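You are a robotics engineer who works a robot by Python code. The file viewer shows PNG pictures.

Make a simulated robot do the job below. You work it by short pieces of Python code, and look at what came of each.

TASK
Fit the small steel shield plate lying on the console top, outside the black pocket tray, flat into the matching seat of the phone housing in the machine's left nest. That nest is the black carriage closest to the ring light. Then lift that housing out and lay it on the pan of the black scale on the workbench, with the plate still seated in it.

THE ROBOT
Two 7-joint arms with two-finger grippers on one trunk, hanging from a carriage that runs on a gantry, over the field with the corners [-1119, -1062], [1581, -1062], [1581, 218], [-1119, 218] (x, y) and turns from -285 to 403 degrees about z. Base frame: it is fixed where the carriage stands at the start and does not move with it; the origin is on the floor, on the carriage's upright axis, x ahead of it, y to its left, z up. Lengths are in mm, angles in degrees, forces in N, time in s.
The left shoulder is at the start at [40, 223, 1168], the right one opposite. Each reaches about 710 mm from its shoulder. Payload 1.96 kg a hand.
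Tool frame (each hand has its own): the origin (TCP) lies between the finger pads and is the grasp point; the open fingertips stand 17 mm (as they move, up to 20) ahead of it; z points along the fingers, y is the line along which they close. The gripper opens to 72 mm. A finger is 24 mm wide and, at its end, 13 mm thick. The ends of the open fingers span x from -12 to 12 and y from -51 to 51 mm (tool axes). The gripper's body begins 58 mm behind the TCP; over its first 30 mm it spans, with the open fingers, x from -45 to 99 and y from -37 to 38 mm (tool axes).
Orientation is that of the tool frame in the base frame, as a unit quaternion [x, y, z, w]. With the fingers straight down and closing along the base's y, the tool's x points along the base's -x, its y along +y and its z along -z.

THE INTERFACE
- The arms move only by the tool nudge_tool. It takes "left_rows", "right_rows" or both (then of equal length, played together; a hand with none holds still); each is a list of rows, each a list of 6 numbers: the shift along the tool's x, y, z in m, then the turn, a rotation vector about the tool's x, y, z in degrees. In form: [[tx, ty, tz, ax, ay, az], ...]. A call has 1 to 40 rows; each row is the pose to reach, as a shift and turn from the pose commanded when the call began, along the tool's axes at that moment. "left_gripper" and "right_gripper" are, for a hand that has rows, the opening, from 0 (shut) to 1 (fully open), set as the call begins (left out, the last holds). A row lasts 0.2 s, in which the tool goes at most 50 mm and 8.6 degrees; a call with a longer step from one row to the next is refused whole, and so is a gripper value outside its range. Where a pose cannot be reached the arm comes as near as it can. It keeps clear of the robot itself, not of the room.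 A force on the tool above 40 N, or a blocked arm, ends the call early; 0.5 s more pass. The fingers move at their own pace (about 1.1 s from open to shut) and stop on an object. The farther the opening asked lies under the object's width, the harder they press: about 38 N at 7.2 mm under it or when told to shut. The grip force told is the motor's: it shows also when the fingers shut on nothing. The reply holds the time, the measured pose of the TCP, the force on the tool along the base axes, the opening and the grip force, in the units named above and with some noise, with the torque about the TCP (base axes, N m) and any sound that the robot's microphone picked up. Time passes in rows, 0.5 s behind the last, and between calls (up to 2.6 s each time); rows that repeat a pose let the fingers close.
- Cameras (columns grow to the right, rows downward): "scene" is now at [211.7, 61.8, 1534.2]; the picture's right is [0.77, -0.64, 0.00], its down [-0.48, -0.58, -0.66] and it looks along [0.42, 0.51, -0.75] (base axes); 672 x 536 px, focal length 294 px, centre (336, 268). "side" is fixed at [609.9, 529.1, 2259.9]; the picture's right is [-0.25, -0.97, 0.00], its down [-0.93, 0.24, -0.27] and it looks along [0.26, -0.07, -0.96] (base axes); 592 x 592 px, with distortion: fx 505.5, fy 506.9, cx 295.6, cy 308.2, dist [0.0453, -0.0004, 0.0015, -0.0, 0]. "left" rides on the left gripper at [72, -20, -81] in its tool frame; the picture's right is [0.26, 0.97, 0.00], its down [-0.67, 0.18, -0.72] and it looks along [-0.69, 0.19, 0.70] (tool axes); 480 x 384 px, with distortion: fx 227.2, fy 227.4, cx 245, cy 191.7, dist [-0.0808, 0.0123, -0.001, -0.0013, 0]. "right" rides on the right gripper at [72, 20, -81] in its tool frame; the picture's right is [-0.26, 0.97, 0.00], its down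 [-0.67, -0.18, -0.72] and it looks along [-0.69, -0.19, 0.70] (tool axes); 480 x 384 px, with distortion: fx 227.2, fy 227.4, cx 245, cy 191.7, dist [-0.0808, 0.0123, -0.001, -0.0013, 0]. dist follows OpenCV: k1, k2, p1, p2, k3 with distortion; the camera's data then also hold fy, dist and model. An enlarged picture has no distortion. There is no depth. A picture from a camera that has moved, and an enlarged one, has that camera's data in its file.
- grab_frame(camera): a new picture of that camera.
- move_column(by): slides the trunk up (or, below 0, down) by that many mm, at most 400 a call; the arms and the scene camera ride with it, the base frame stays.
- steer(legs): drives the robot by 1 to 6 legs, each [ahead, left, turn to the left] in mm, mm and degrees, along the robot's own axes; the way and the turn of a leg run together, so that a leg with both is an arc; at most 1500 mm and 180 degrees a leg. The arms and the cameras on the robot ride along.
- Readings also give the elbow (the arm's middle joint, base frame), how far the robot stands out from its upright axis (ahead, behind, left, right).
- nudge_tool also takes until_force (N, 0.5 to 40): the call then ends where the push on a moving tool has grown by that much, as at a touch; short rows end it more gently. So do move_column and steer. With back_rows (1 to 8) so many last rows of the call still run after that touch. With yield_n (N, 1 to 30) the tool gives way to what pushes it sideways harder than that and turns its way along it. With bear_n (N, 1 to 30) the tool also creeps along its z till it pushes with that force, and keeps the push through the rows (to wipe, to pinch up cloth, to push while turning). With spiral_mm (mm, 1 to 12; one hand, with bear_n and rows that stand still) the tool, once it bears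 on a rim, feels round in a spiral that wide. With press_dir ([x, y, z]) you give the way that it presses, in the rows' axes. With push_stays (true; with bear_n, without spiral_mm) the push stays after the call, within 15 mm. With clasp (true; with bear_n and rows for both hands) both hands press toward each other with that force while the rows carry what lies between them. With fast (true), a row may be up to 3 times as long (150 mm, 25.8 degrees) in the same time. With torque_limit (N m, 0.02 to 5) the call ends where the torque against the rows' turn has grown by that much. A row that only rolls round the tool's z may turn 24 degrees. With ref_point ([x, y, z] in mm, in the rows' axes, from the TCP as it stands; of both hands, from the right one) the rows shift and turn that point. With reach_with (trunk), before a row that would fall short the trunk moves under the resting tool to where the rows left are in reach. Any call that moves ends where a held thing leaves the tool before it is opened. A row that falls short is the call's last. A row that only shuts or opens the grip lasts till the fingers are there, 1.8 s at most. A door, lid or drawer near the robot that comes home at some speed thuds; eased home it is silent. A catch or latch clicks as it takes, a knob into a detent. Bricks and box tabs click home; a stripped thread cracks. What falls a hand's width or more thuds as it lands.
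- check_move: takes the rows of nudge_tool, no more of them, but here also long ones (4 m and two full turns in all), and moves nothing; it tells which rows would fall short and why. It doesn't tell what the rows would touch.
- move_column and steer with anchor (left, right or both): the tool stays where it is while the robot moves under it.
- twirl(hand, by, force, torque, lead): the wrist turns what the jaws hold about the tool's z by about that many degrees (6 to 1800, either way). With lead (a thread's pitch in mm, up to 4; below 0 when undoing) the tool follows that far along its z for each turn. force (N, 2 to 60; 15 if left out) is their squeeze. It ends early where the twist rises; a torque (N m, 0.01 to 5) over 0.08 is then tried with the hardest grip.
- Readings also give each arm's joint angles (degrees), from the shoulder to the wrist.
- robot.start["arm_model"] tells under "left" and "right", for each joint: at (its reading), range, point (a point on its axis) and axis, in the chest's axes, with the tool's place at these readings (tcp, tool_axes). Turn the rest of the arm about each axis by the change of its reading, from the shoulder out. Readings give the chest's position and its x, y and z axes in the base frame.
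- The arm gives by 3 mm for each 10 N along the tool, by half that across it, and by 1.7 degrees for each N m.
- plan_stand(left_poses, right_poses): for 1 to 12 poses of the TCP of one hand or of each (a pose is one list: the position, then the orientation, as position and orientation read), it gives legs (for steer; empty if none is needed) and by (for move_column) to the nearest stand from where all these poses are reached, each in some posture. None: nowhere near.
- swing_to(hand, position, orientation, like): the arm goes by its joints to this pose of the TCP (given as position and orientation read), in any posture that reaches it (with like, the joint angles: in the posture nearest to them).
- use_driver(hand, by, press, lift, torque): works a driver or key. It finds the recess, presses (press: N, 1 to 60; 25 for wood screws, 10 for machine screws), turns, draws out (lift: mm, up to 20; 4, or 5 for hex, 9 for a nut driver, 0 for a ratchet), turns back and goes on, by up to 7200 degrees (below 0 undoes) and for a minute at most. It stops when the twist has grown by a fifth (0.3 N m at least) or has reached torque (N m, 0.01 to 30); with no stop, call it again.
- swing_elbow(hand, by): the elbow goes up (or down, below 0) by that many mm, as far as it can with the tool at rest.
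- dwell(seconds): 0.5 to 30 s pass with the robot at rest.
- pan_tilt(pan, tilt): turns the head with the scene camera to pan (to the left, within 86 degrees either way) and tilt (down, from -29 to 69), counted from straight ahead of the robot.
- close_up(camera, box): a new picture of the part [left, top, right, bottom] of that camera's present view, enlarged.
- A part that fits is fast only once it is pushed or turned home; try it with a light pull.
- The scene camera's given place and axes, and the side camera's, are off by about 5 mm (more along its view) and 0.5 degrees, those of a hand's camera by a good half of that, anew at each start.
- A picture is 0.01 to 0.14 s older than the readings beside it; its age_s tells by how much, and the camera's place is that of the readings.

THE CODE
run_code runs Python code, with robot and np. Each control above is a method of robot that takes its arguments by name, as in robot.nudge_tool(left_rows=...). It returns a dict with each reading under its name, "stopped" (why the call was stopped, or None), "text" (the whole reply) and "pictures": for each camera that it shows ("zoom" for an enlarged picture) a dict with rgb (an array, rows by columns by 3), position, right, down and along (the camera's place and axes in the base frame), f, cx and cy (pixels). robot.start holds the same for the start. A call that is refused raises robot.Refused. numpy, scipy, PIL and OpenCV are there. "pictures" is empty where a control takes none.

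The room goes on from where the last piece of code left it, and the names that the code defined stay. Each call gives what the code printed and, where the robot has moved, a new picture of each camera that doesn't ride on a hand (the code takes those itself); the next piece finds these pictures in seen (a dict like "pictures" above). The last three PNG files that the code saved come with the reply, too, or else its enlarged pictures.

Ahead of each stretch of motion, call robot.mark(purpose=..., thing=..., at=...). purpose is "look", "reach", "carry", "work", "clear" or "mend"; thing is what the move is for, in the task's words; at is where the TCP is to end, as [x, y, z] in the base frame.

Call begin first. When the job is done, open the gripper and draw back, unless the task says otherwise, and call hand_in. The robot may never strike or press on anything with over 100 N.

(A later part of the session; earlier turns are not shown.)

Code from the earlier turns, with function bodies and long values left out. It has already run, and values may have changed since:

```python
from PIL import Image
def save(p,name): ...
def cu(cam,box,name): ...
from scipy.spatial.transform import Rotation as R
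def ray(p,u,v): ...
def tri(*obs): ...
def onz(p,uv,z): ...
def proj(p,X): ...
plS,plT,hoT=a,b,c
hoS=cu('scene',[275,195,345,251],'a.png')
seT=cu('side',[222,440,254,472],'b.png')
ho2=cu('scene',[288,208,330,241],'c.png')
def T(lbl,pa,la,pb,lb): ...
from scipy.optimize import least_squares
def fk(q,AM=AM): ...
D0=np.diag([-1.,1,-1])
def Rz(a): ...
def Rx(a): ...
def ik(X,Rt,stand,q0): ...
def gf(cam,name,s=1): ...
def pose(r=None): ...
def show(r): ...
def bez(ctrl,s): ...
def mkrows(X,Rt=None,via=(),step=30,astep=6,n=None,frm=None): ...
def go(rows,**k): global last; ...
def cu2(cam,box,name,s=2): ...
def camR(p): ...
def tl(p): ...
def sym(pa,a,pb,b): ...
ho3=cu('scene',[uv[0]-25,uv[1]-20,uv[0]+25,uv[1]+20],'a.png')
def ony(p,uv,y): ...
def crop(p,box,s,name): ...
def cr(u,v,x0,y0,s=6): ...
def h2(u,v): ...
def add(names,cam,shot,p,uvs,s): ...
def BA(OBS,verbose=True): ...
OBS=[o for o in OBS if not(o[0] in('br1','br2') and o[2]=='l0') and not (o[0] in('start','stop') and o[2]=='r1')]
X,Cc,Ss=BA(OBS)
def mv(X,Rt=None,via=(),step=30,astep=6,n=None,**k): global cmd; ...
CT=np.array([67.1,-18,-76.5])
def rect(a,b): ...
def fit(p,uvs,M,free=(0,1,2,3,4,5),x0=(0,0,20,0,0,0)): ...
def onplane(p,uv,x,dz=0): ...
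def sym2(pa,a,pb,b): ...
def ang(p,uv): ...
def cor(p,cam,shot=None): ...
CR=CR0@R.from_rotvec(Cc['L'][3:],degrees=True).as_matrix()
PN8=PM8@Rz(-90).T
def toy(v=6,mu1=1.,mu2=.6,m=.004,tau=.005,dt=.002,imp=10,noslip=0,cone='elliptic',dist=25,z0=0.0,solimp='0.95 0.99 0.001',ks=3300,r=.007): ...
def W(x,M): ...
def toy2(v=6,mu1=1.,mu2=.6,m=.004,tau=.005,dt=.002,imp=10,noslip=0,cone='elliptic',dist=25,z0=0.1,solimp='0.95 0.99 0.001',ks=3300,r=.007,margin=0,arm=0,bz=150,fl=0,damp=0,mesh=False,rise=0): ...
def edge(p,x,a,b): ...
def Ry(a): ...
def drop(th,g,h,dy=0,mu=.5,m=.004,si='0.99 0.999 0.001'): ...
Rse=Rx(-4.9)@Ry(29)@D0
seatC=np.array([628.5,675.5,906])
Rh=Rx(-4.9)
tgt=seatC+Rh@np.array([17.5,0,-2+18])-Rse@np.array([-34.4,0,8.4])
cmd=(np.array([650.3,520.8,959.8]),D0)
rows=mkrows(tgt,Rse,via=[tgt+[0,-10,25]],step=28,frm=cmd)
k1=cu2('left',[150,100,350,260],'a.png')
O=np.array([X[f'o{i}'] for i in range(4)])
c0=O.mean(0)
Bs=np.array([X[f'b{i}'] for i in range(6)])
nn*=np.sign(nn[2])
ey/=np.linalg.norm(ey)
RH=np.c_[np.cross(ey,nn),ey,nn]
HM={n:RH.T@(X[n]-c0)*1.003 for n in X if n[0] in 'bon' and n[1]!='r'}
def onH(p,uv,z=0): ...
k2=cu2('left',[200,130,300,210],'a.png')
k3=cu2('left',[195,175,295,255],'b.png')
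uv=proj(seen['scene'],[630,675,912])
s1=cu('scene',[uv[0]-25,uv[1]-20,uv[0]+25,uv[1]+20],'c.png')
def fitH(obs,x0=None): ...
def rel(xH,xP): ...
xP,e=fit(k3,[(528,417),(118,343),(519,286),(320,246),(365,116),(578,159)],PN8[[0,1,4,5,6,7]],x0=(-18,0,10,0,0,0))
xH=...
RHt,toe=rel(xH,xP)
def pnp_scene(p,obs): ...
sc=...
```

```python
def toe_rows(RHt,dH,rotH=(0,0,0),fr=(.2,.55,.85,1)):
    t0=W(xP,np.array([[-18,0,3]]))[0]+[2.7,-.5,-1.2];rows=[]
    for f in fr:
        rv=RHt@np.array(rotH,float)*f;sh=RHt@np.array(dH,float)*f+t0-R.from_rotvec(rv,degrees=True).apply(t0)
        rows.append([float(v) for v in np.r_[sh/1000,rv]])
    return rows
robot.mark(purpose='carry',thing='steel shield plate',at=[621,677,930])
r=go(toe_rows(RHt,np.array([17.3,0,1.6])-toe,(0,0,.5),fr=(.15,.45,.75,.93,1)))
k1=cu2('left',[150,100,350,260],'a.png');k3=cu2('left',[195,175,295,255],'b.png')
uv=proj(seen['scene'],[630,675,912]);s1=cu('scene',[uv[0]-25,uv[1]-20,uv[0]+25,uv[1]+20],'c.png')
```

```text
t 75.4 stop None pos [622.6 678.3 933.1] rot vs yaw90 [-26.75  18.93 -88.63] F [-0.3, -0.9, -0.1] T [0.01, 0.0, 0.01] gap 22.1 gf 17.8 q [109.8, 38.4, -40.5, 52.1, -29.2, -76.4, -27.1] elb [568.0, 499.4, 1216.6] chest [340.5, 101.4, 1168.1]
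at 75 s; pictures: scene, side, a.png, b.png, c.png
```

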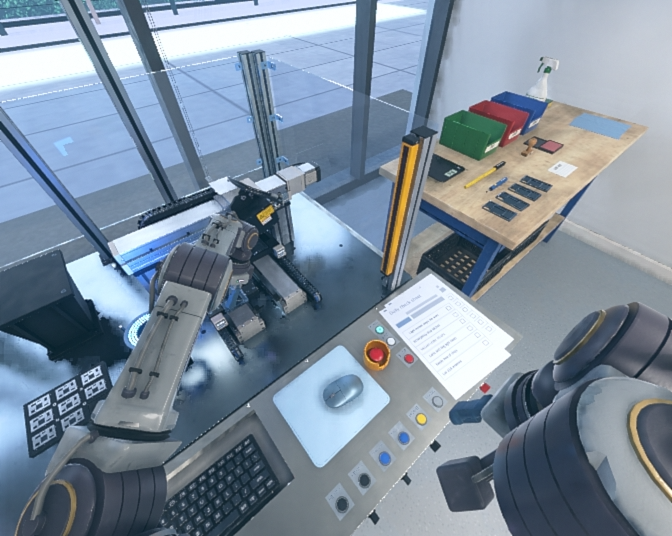

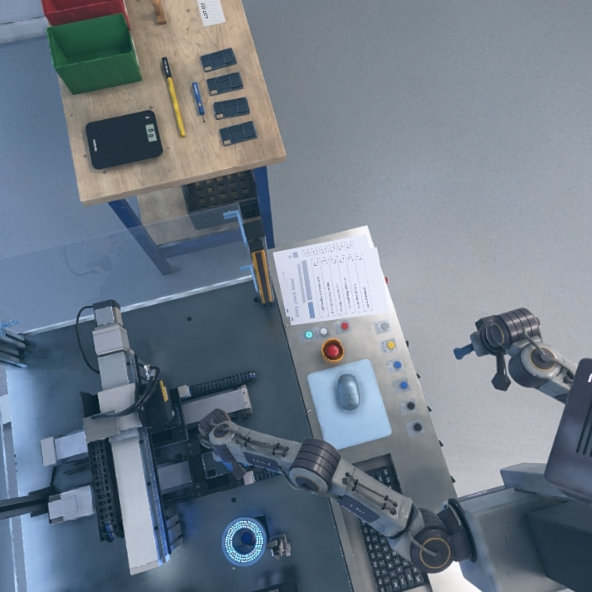

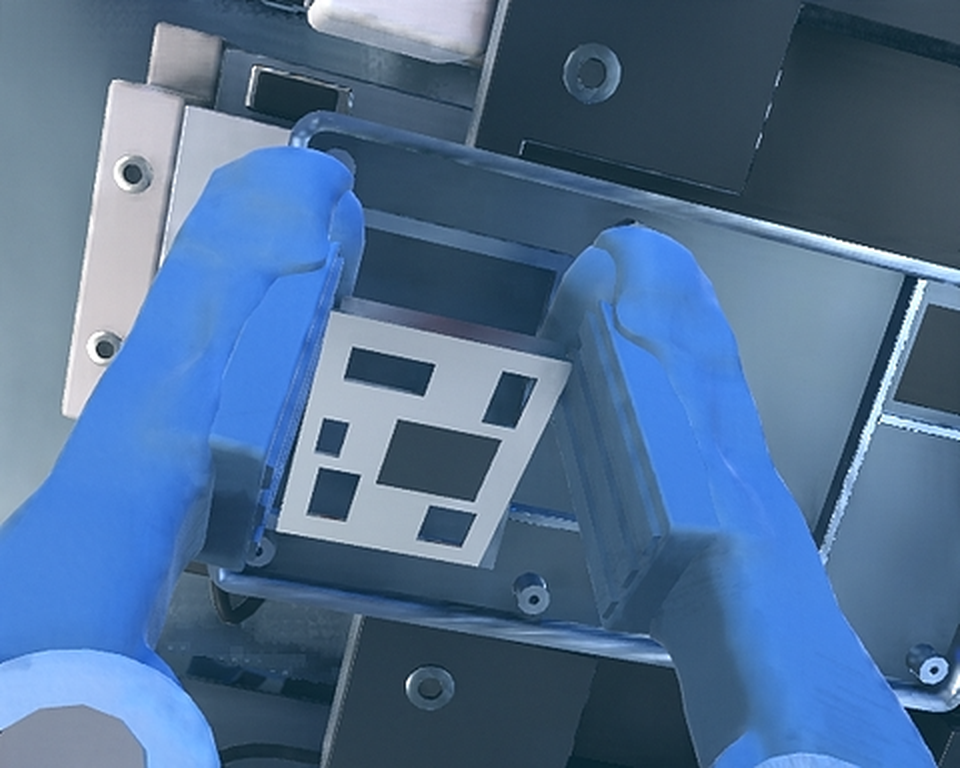

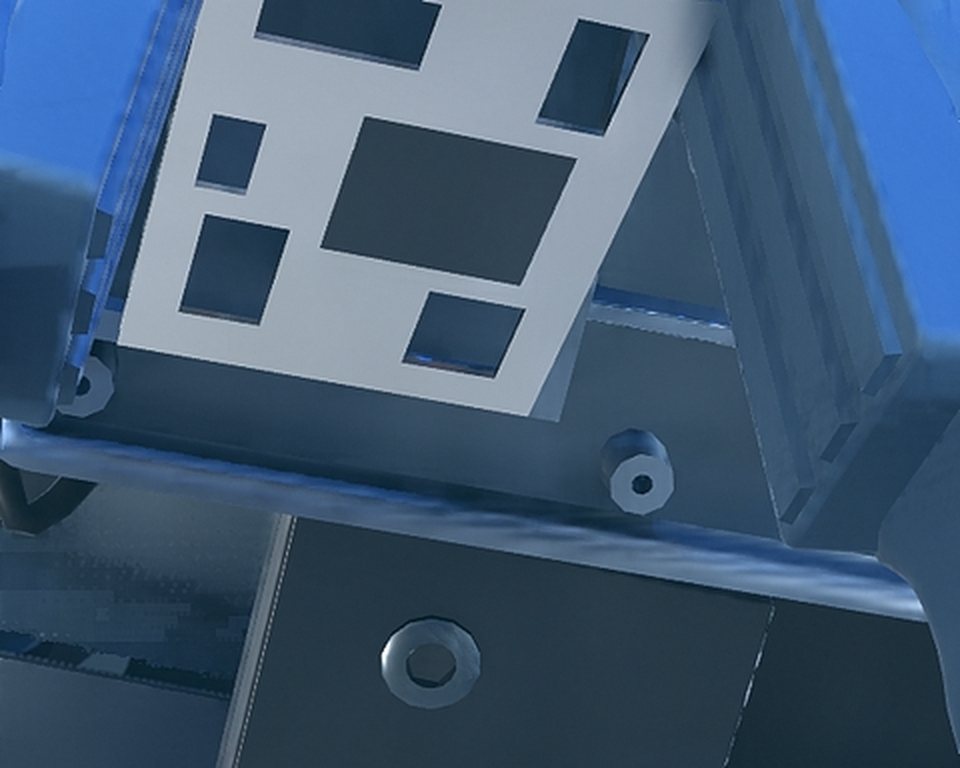

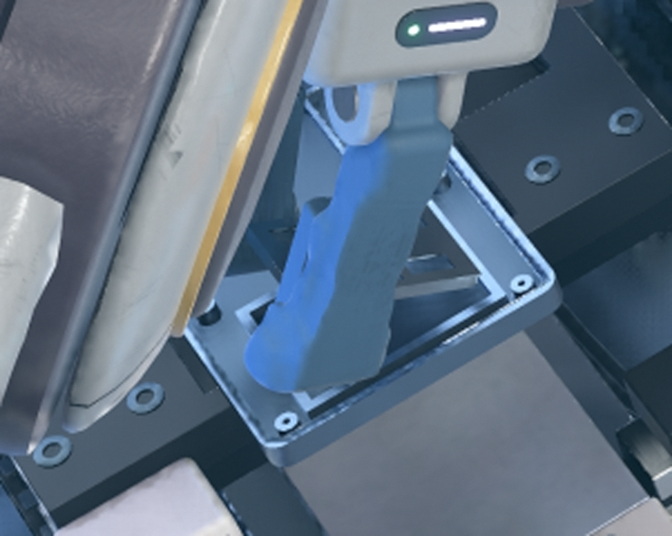

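```python
HM['o0']=np.array([21.15,16.3,0])
xH=fitH([('b0',k3,(642,484)),('b1',k3,(80,386)),('n1',k3,(431,662)),('n2',k1,(592,73)),('b4',k1,(934,669)),('o0',k3,(558,422)),('i3',k1,(558,272))],xH)
RHt,toe=rel(xH,xP)
print([proj(sc,(W(xP,np.array([v]))[0]-xH[:3])@RHt) for v in ([-18,-13,0],[-18,-13,3])])
# depth of the seat from the earlier head picture
def atxy(p,uv,ax,val):
    o,d=ray(p,*uv);o=RH.T@(o-c0);d=RH.T@d;return o+d*(val-o[ax])/d[ax]
crop(ho3,(400,220,560,340),6,'a.png')
s2=cu2('scene',[uv[0]+2,uv[1]-6,uv[0]+20,uv[1]+8.4],'b.png',1)
print([proj(s2,RH@(( (W(xP,np.array([v]))[0]-xH[:3])@RHt))+c0) for v in ([-18,-13,0],[-18,-13,3])],proj(s2,RH@HM['b1']+c0))
print([(z,proj(tl(k3),W(xH,np.array([[19.25,7,z]]))[0])) for z in (0,-2,-3,-4)])
```

```text
res [ 0.  -0.1  0.2  0.   1.   0.6  1.1  0.  -0.2 -0.1 -1.1 -0.1 -1.1 -0.3]
toe bottom corners [[ 17.4  -12.92   2.73]
 [ 17.53  13.08   2.68]] heel [[-14.18 -12.73  20.01]
 [-14.05  13.27  19.96]]
finger low [[-11.58 -17.88   7.  ]
 [-11.81  18.12   6.66]]
rot err [-0.11 -0.32 -0.29]
[array([480.98, 273.4 ]), array([478.04, 285.83])]
[array([294.08, 244.4 ]), array([290.54, 259.33])] [343.44 255.65]
[(0, array([425.4 , 370.99])), (-2, array([422.58, 358.92])), (-3, array([421.2, 353. ])), (-4, array([419.83, 347.16]))]
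at 75 s; pictures: a.png, b.png
```

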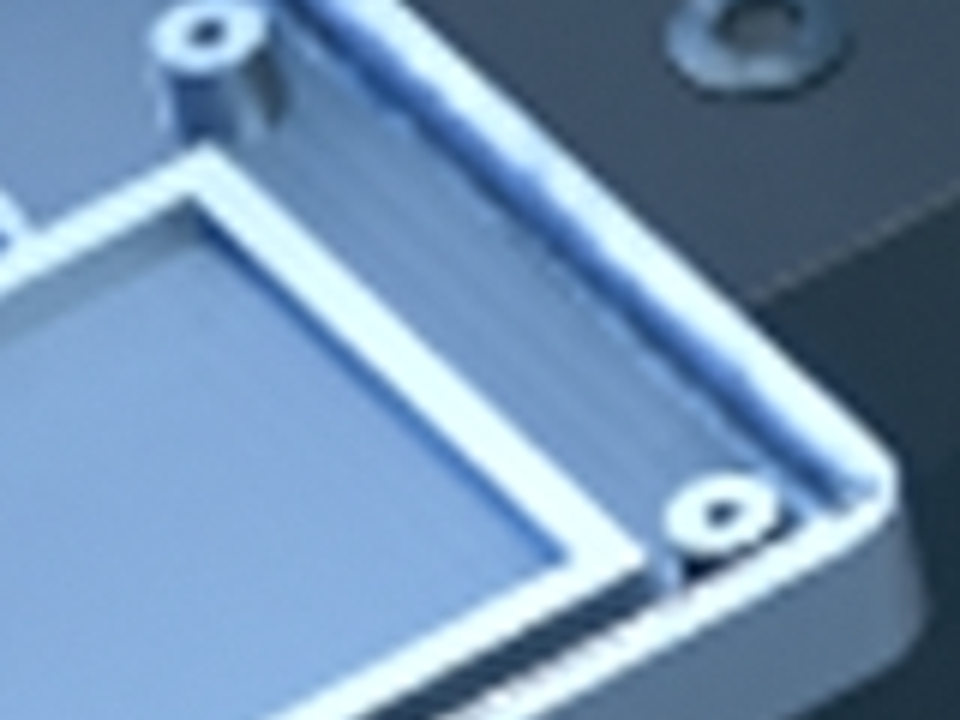

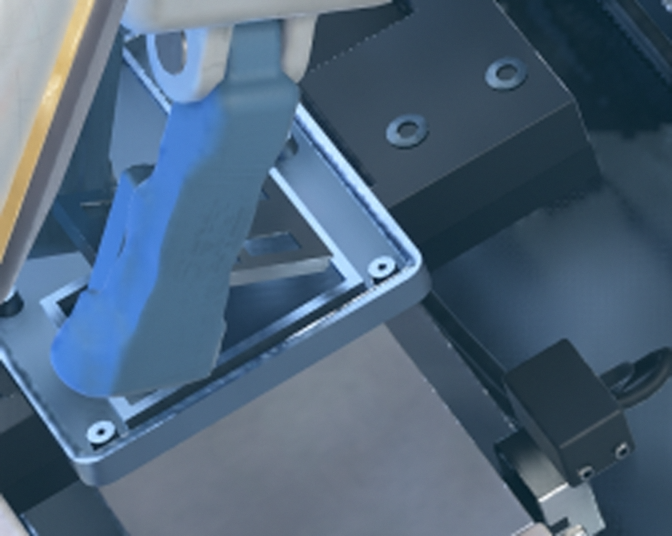

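```python
r=go(toe_rows(RHt,np.array([17.4,0,-2.0])-toe,(0,0,0),fr=(.3,.6,.85,1)),until_force=3)
k1=cu2('left',[150,100,350,260],'a.png');k3=cu2('left',[195,175,295,255],'b.png')
s1=cu('scene',[uv[0]-25,uv[1]-20,uv[0]+25,uv[1]+20],'c.png')
```

```text
t 76.5 stop None pos [620.6 676.5 928.2] rot vs yaw90 [-26.85  19.02 -88.73] F [-0.2, -0.3, 0.5] T [-0.02, 0.03, 0.01] gap 22.1 gf 17.9 q [109.0, 38.5, -39.8, 51.8, -29.0, -76.0, -27.0] elb [570.1, 500.0, 1209.7] chest [340.5, 101.3, 1168.1]
at 77 s; pictures: scene, side, a.png, b.png, c.png
```

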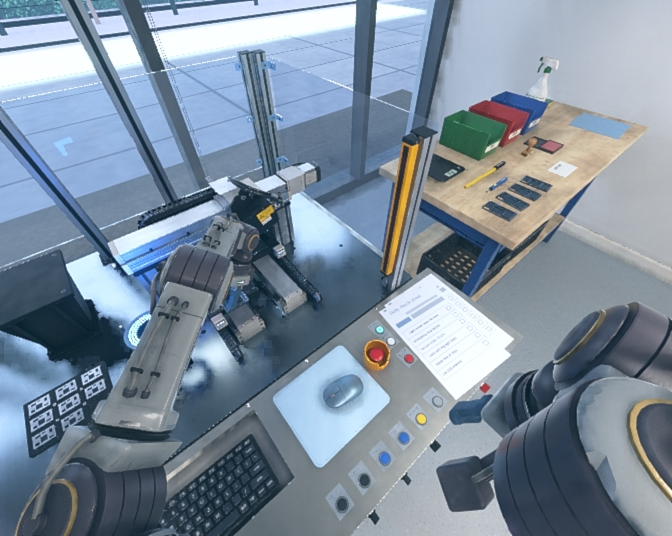

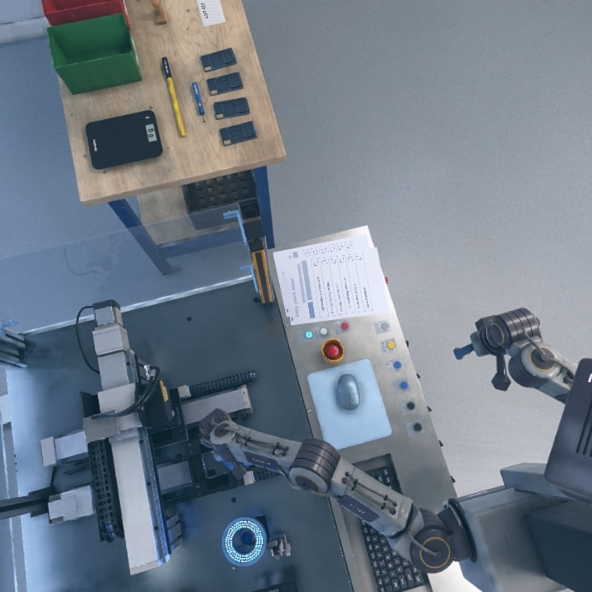

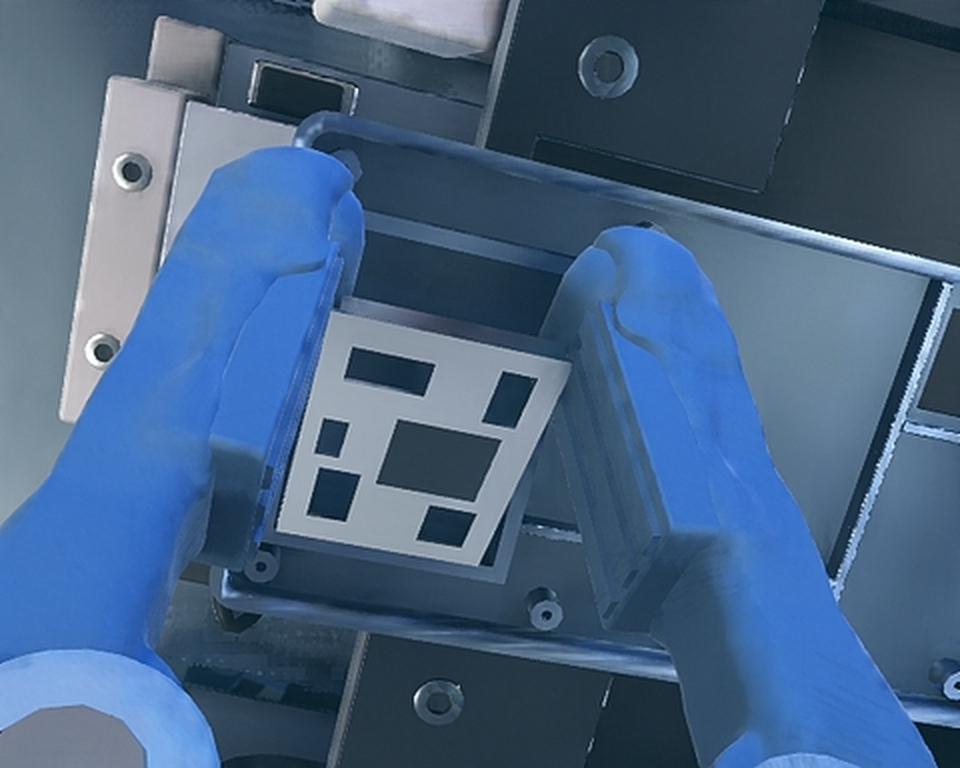

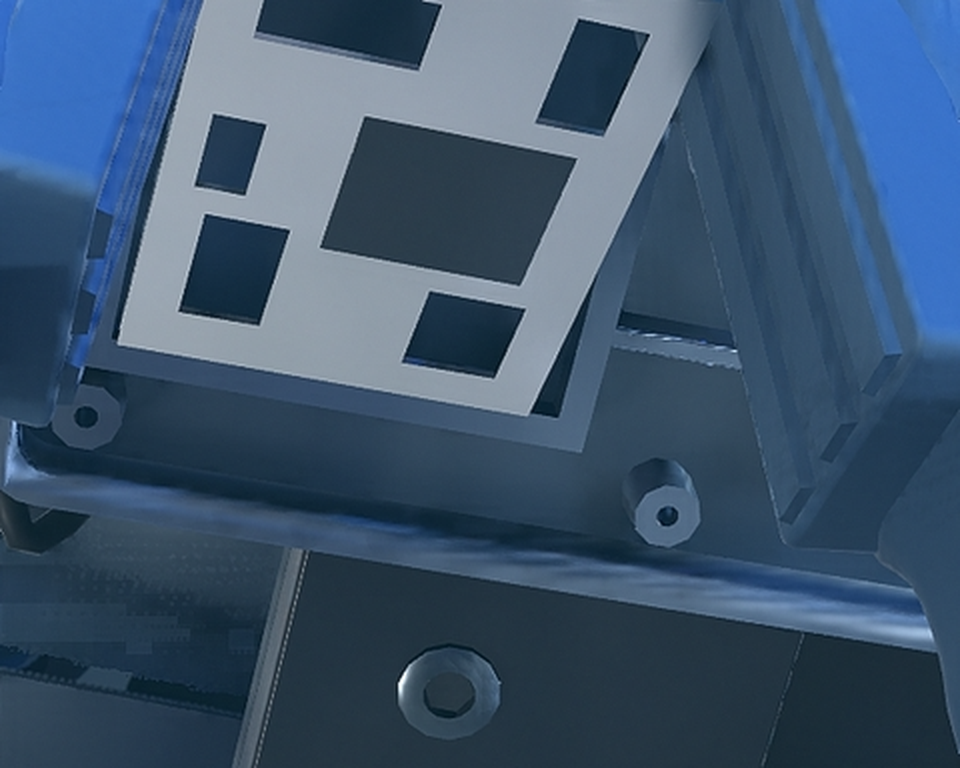

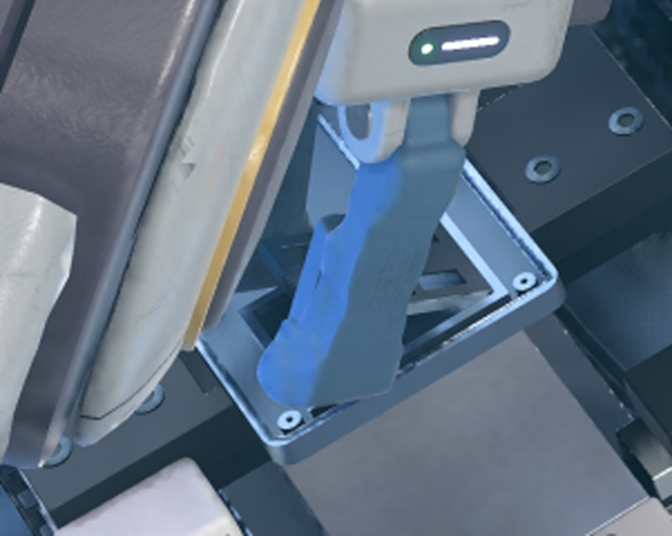

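```python
HM['i0']=np.array([19.25,14.3,0]);HM['i1']=np.array([19.25,-14.3,0])
xH2=fitH([('b0',k3,(667,516)),('b1',k3,(86,416)),('b4',k1,(958,685)),('o0',k3,(581,453)),('i0',k3,(558,417)),('i1',k3,(112,339)),('b2',k1,(345,168))],xH)
RHt2,toe=rel(xH2,xP)
print([onplane(k3,uv_,xH2).round(2) for uv_ in [(558,417),(112,339),(581,453),(590,285),(528,417),(118,343)]],[onplane(k1,uv_,xH2).round(2) for uv_ in [(370,228),(558,273)]])
```

```text
res [ 1.2 -0.1  1.5 -0.  -0.6  0.4  0.1 -0.8  0.2  0.8 -1.9 -0.3 -0.4  0. ]
toe bottom corners [[ 17.84 -13.71  -2.41]
 [ 17.91  12.29  -2.33]] heel [[-13.29 -13.68  15.67]
 [-13.22  12.32  15.75]]
finger low [[-10.75 -18.81   2.57]
 [-11.08  17.19   2.42]]
rot err [ 0.17  1.15 -0.14]
[array([19.14, 14.25,  0.  ]), array([ 19.24, -14.06,   0.  ]), array([21.27, 16.32,  0.  ]), array([10.17, 14.03,  0.  ]), array([19.49, 12.36,  0.  ]), array([ 19.43, -13.65,   0.  ])] [array([-19.2 , -10.39,   0.  ]), array([-19.12,  12.59,   0.  ])]
at 77 s; pictures: none, as the robot has not moved
```

```python
robot.mark(purpose='clear',thing='steel shield plate',at=[621,677,950])
r=go([[0,0,0,0,0,0]],left_gripper=38/72)
k1=cu2('left',[150,100,350,260],'a.png');k3=cu2('left',[185,135,305,231],'b.png')
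s1=cu('scene',[uv[0]-25,uv[1]-20,uv[0]+25,uv[1]+20],'c.png')
```

```text
t 77.3 stop None pos [620.6 676.6 928.1] rot vs yaw90 [-26.85  19.02 -88.73] F [0.2, 0.9, 0.6] T [-0.02, -0.01, 0.02] gap 38.6 gf 0.1 q [109.0, 38.5, -39.8, 51.8, -29.0, -76.0, -27.0] elb [570.1, 500.0, 1209.7] chest [340.5, 101.4, 1168.0]
at 77 s; pictures: scene, side, a.png, b.png, c.png
```

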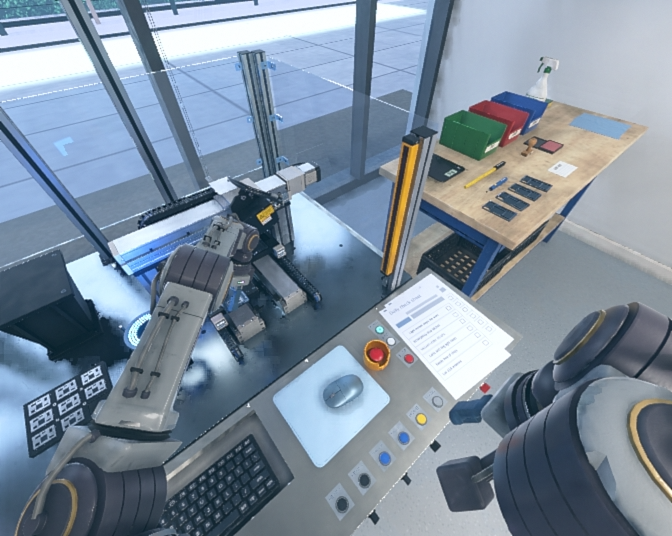

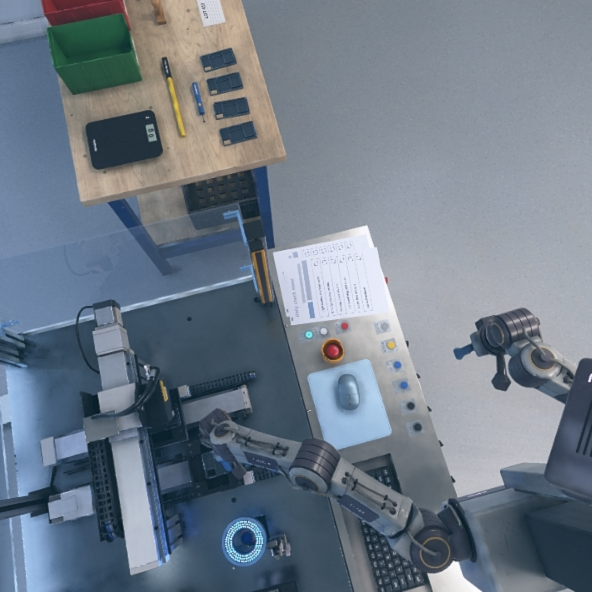

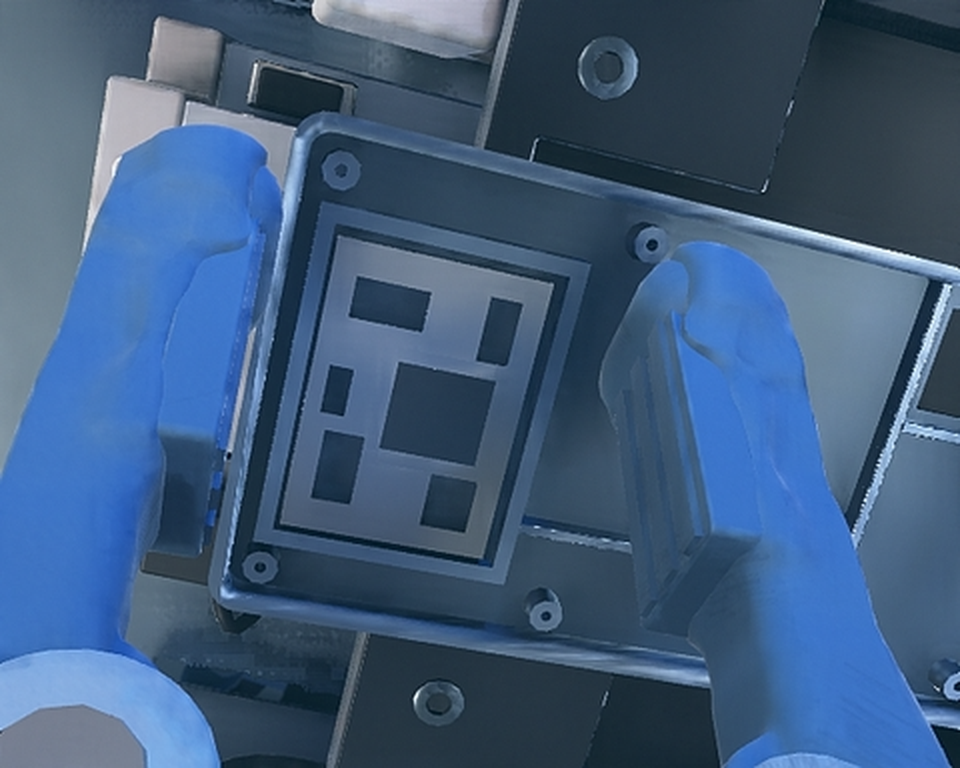

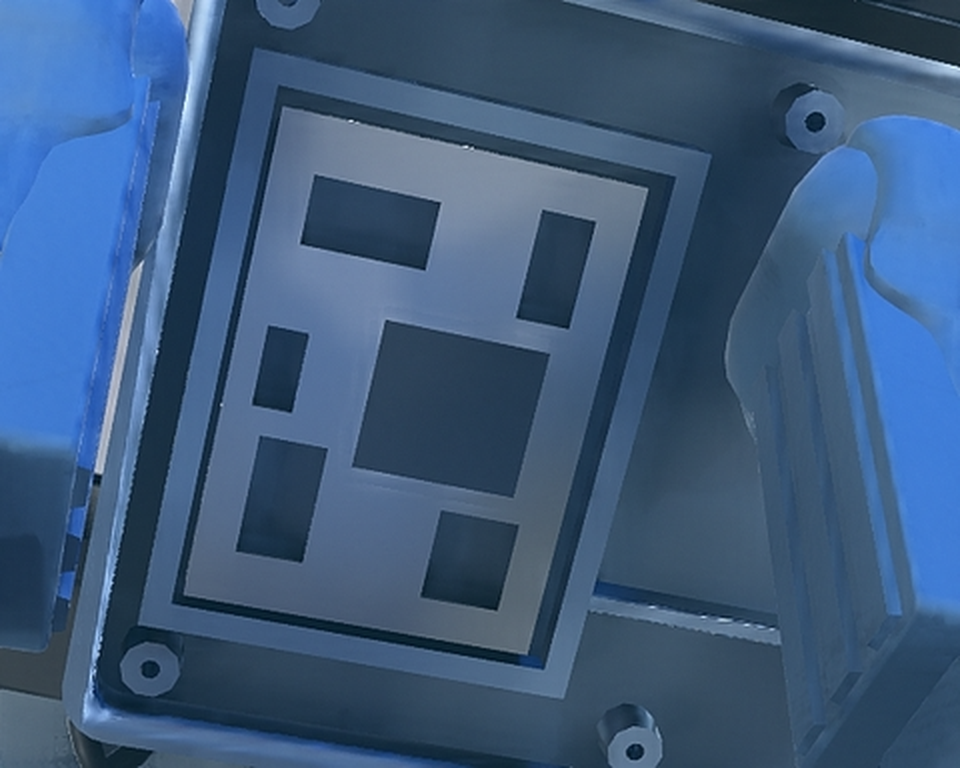

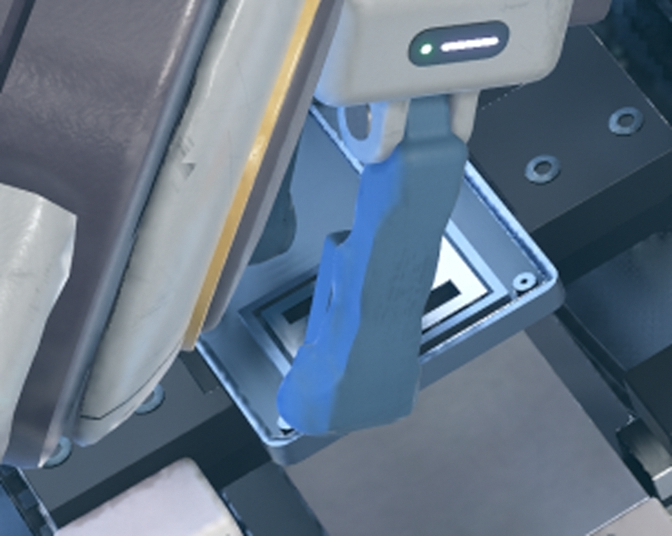

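```python
HM['o1']=np.array([21.15,-16.2,0]);HM['o2']=np.array([-21.15,-16.2,0])
xH3=fitH([('b0',k3,(635,750)),('b1',k3,(150,669)),('b3',k3,(815,121)),('b2',k1,(341,170)),('b4',k1,(958,685)),('o0',k3,(564,699)),('o1',k3,(137,625)),('o2',k3,(255,48)),('o3',k3,(711,155))],xH2)
xQ,e=fit(k3,[(529,655),(185,595),(283,106),(648,188),(513,497),(352,465),(386,319),(550,354)],PN8,x0=np.r_[xH3[:3],0,-29,0])
RHt=R.from_rotvec(xH3[3:],degrees=True).as_matrix();print(e,(W(xQ,PN8[:4])-xH3[:3])@RHt)
c3,cT,cS=cor(ho3,'S','s1'),cor(hoT,'T','t'),cor(hoS,'S','s0')
print('sensor',tri((c3,(243,447)),(cT,(428,396))),tri((c3,(281,480)),(cT,(497,378))))
def stretch(p,name,g=.5):
    a=np.array(p['rgb']).astype(float)/255;a=np.clip((a-.08)/.35,0,1)**.8
    Image.fromarray((a*255).astype(np.uint8)).resize((1008,804),Image.BICUBIC).save(name)
stretch(ho3,'a.png');stretch(ho2,'b.png')
k4=cu2('left',[280,80,480,240],'c.png')
```

```text
res [ 0.6  0.8  1.2  0.2  0.5 -0.1  0.8 -0.2 -0.2 -0.  -1.  -0.4 -0.3 -0.2
 -1.1 -0.1 -0.5  0. ]
0.6 [[ 18.04  12.76   0.37]
 [ 18.21 -13.24  -0.13]
 [-17.78 -13.47  -0.47]
 [-17.96  12.52   0.03]]
sensor (array([586.39, 673.55, 893.31]), [0.4, 0.4]) (array([585.32, 648.45, 904.64]), [0.6, 0.6])
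at 77 s; pictures: a.png, b.png, c.png
```

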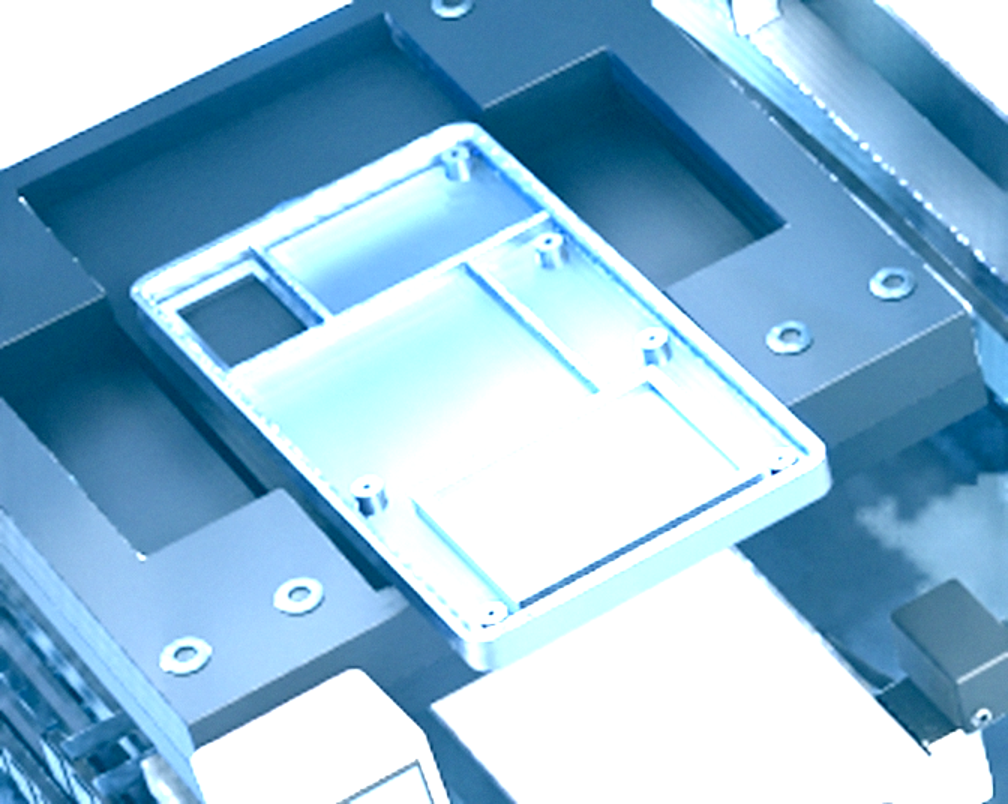

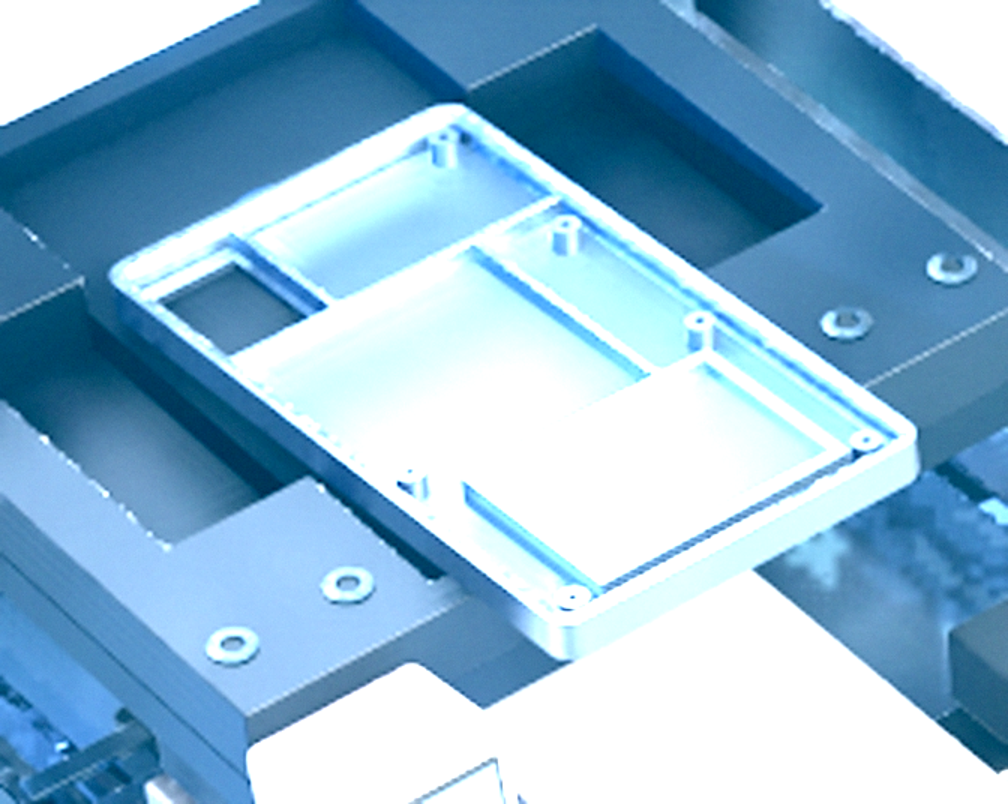

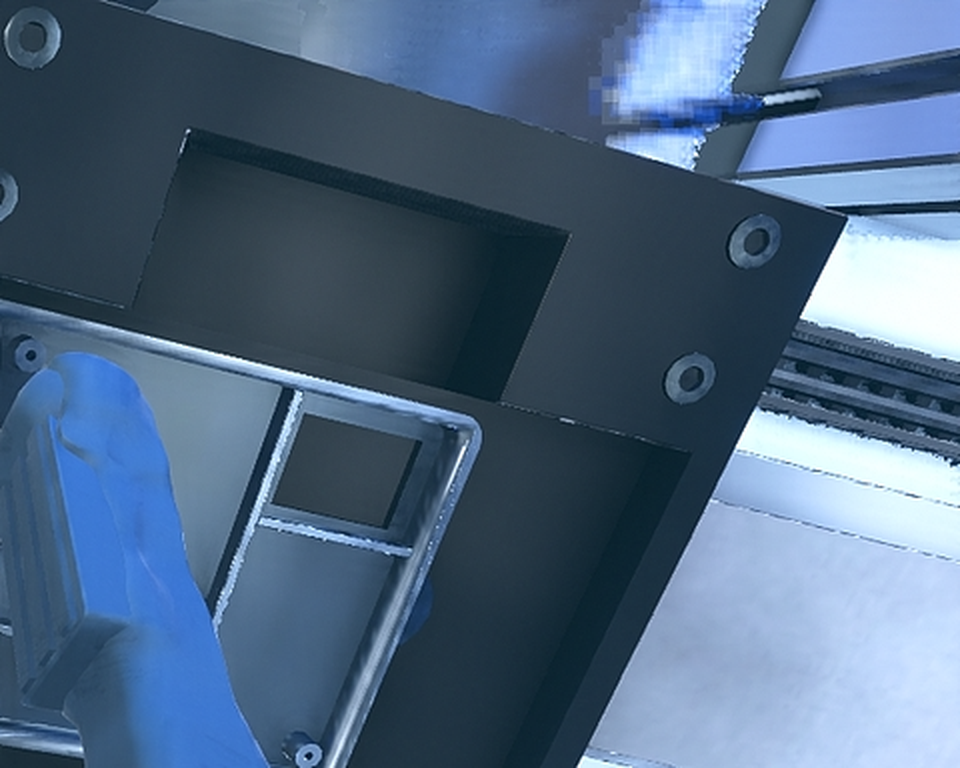

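```python
def s15(u,v): return ((u+.5)/1.5-.5,(v+.5)/1.5-.5)
def below(p,top,uv):
    o,d=ray(p,*uv);t=((top[:2]-o[:2])@d[:2])/(d[:2]@d[:2]);return o+t*d
for nm,uv_ in [('far right',(607,49)),('near right',(789,225)),('near left',(142,557)),('in left',(283,489)),('in far left',(105,294))]: print(nm,onz(c3,s15(*uv_),898.5))
t=onz(c3,s15(607,49),898.5);print('pocket floor',below(c3,t,s15(617,92)))
c2=cor(ho2,'S','s0');t=onz(c2,s15(597,27),898.5);print(t,below(c2,t,s15(600,72)))
# hand camera placed in the world through the housing
def worldcam(p,xH):
    RHt=R.from_rotvec(xH[3:],degrees=True).as_matrix();q=dict(p);q['position']=RH@(RHt.T@(CT-xH[:3]))/1.003+c0+[.5,0,0];q['right'],q['down'],q['along']=(RH@RHt.T@CR).T;return q
w=worldcam(k4,xH3);t=onz(w,(571,235),898.5);print(t,below(w,t,(503,234)),onz(w,(188,130),898.5))
t=onz(w,(690,453),898.5);print(t,below(w,t,(655,443)))
t=tri((c3,s15(822,452)),(c2,s15(912,432)),(cT,(432,175)))[0];print('rim',t,below(c3,t,s15(829,488)),below(c2,t,s15(917,472)))
w1=worldcam(k1,xH3);print([onH(w1,uv_,0).round(1) for uv_ in [(400,128),(800,229),(300,621),(650,679),(240,440)]])
print(onz(cor(hoT,'T','t'),(143,343),898))
```

```text
far right [684.55 764.59 898.5 ]
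near right [684.73 709.82 898.5 ]
near left [571.22 710.53 898.5 ]
in left [594.51 709.56 898.5 ]
in far left [594.27 765.5  898.5 ]
pocket floor [684.53 764.6  889.18]
[684.91 764.94 898.5 ] [684.84 764.99 890.31]
[571.86 765.64 898.5 ] [571.46 765.53 885.2 ] [571.81 710.52 898.5 ]
[595.46 796.08 898.5 ] [595.15 796.07 892.37]
rim [656.97 654.13 908.52] [657.06 654.09 900.9 ] [657.06 654.06 901.34]
[array([-30.5,  -9.3,   0. ]), array([-30.5,  40.3,   0. ]), array([31.3, -8.3,  0. ]), array([31.6, 39.7,  0. ]), array([  9., -20.,   0.])]
[628.32 764.5  898.  ]
at 77 s; pictures: none, as the robot has not moved
```

```python
TC=np.array([-2.7,.5,1.2])
tw=RH@(RHt.T@(TC-xH3[:3]))+c0+[.5,0,0];p0,R0=pose();off=p0-tw;print(off)
Rg=Rx(-4.7)@Rz(90)@D0
grip=np.array([628.4,724,886.5])+np.array([off[0],off[1]+.6,off[2]])-Rg@np.array([0,0,17.5]);print(grip)
hov=grip-Rg@np.array([0,0,22])
robot.mark(purpose='reach',thing='phone housing',at=[float(v) for v in grip])
rows=mkrows(hov,Rg,via=[p0+[0,0,32],hov+[0,0,28]],n=18,frm=(p0,R0))
# lowest fingertip along the way
for row in rows[:6]:
    Rm=R0@R.from_rotvec(row[3:],degrees=True).as_matrix();pp=p0+R0@np.array(row[:3])*1000
    print([round(float((RH.T@(pp-off+Rm@np.array([0,s*44,8])-c0))[2]-10),1) for s in (-1,1)],end=' ')
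print(robot.check_move(left_rows=rows)['text'])
r=go(rows,left_gripper=1.0)
m1=cu2('left',[110,50,390,274],'a.png')
```

```text
[-0.02  0.57  1.22]
[628.38 726.61 905.16]
[5.4, 5.3] [6.9, 7.6] [9.3, 11.3] [12.4, 15.9] [15.8, 20.9] [19.0, 25.6] every row is in reach
t 81.2 stop None pos [629.8 729.  925.7] rot vs yaw90 [-4.7  -0.16  0.08] F [-0.4, -0.8, -0.2] T [0.0, 0.02, 0.0] gap 72.1 gf 0.1 q [131.0, 55.0, -27.8, 59.0, 8.2, -57.1, 24.3] elb [501.8, 541.6, 1242.6] chest [340.5, 101.4, 1168.0]
at 81 s; pictures: scene, side, a.png
```

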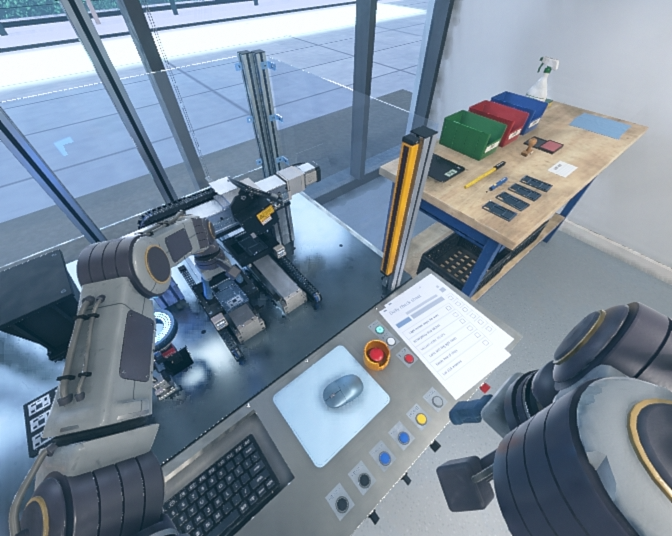

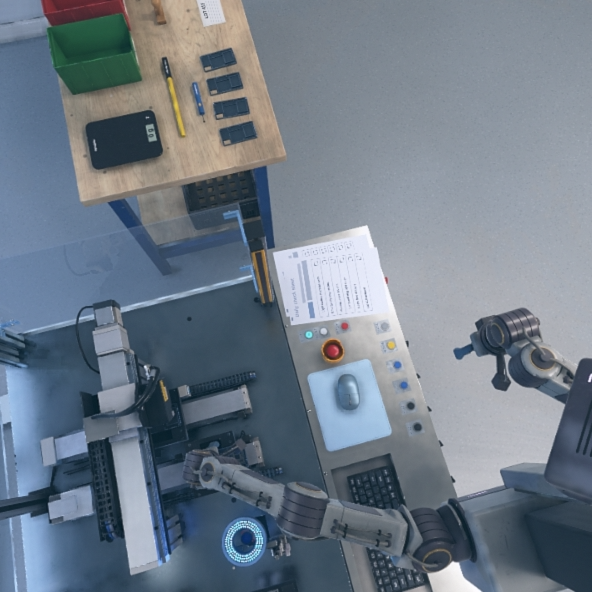

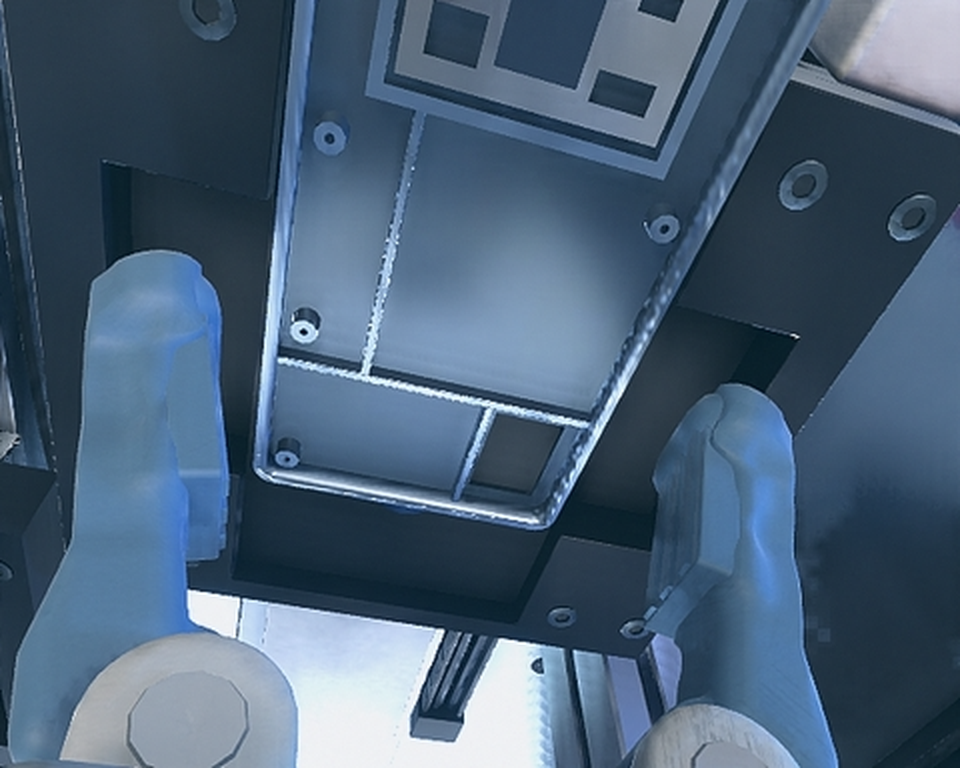

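```python
x0=np.r_[48,0,25,R.from_matrix((Rz(90)@D0).T).as_rotvec(degrees=True)]
xG=fitH([('b0',m1,(329,138)),('b3',m1,(664,229)),('b5',m1,(303,332)),('b4',m1,(286,459)),('o0',m1,(365,94)),('o3',m1,(665,181))],x0)
RGt=R.from_rotvec(xG[3:],degrees=True).as_matrix()
print(xG[:3],R.from_matrix(RGt@(Rz(90)@D0)).as_rotvec(degrees=True))
print('TCP in seat frame',RGt.T@(TC-xG[:3]))
w=worldcam(m1,xG)
def w2t(P): return W(xG,(RH.T@(P-c0-[.5,0,0])*1.003)[None])[0]
for uv_ in [(103,159),(270,197),(680,307),(799,337)]:
    P=onz(w,uv_,898.5);print(P,w2t(P))
t=onz(w,(103,159),898.5);o,d=ray(w,131,220);print(o+d*(t[0]-o[0])/d[0])
t=onz(w,(799,337),898.5);o,d=ray(w,742,350);print(o+d*(t[0]-o[0])/d[0])
```

```text
res [ 0.1  0.5  1.1  1.3 -0.   0.6 -0.4 -0.7  0.3 -0.2 -1.1 -1.5]
[48.74 -0.31 26.15] [-0.57 -0.32 -0.12]
TCP in seat frame [-0.95 51.58 24.65]
[684.63 709.92 898.5 ] [ 12.74 -56.24  30.1 ]
[661.19 709.3  898.5 ] [ 13.46 -32.73  30.01]
[594.27 710.27 898.5 ] [12.75 34.39 29.51]
[572.01 710.26 898.5 ] [12.84 56.72 29.37]
[684.63 723.38 887.21]
[572.01 721.21 884.65]
at 81 s; pictures: none, as the robot has not moved
```

```python
zs=[3,8,13,17,19.5,21]+list(np.arange(21.8,28,0.8))
r=go([[0.0014*min(1,(i+1)/2),-0.0009*min(1,(i+1)/2),z/1000,0,0,0] for i,z in enumerate(zs)],until_force=3)
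m2=cu2('left',[110,50,390,274],'a.png')
```

```text
t 84.2 stop stopped in row 13 (left hand): the force on the tool changed by as much as was asked; the commanded pose now lies on the row's line, as far along as the tool got pos [629.5 725.6 905.8] rot vs yaw90 [-4.7   0.    0.08] F [0.1, 0.5, 1.3] T [0.02, 0.03, 0.0] gap 72.1 gf 0.0 q [126.4, 56.3, -24.3, 58.5, 7.3, -54.8, 25.1] elb [502.5, 548.2, 1226.4] chest [340.6, 101.4, 1168.0]
at 84 s; pictures: scene, side, a.png
```

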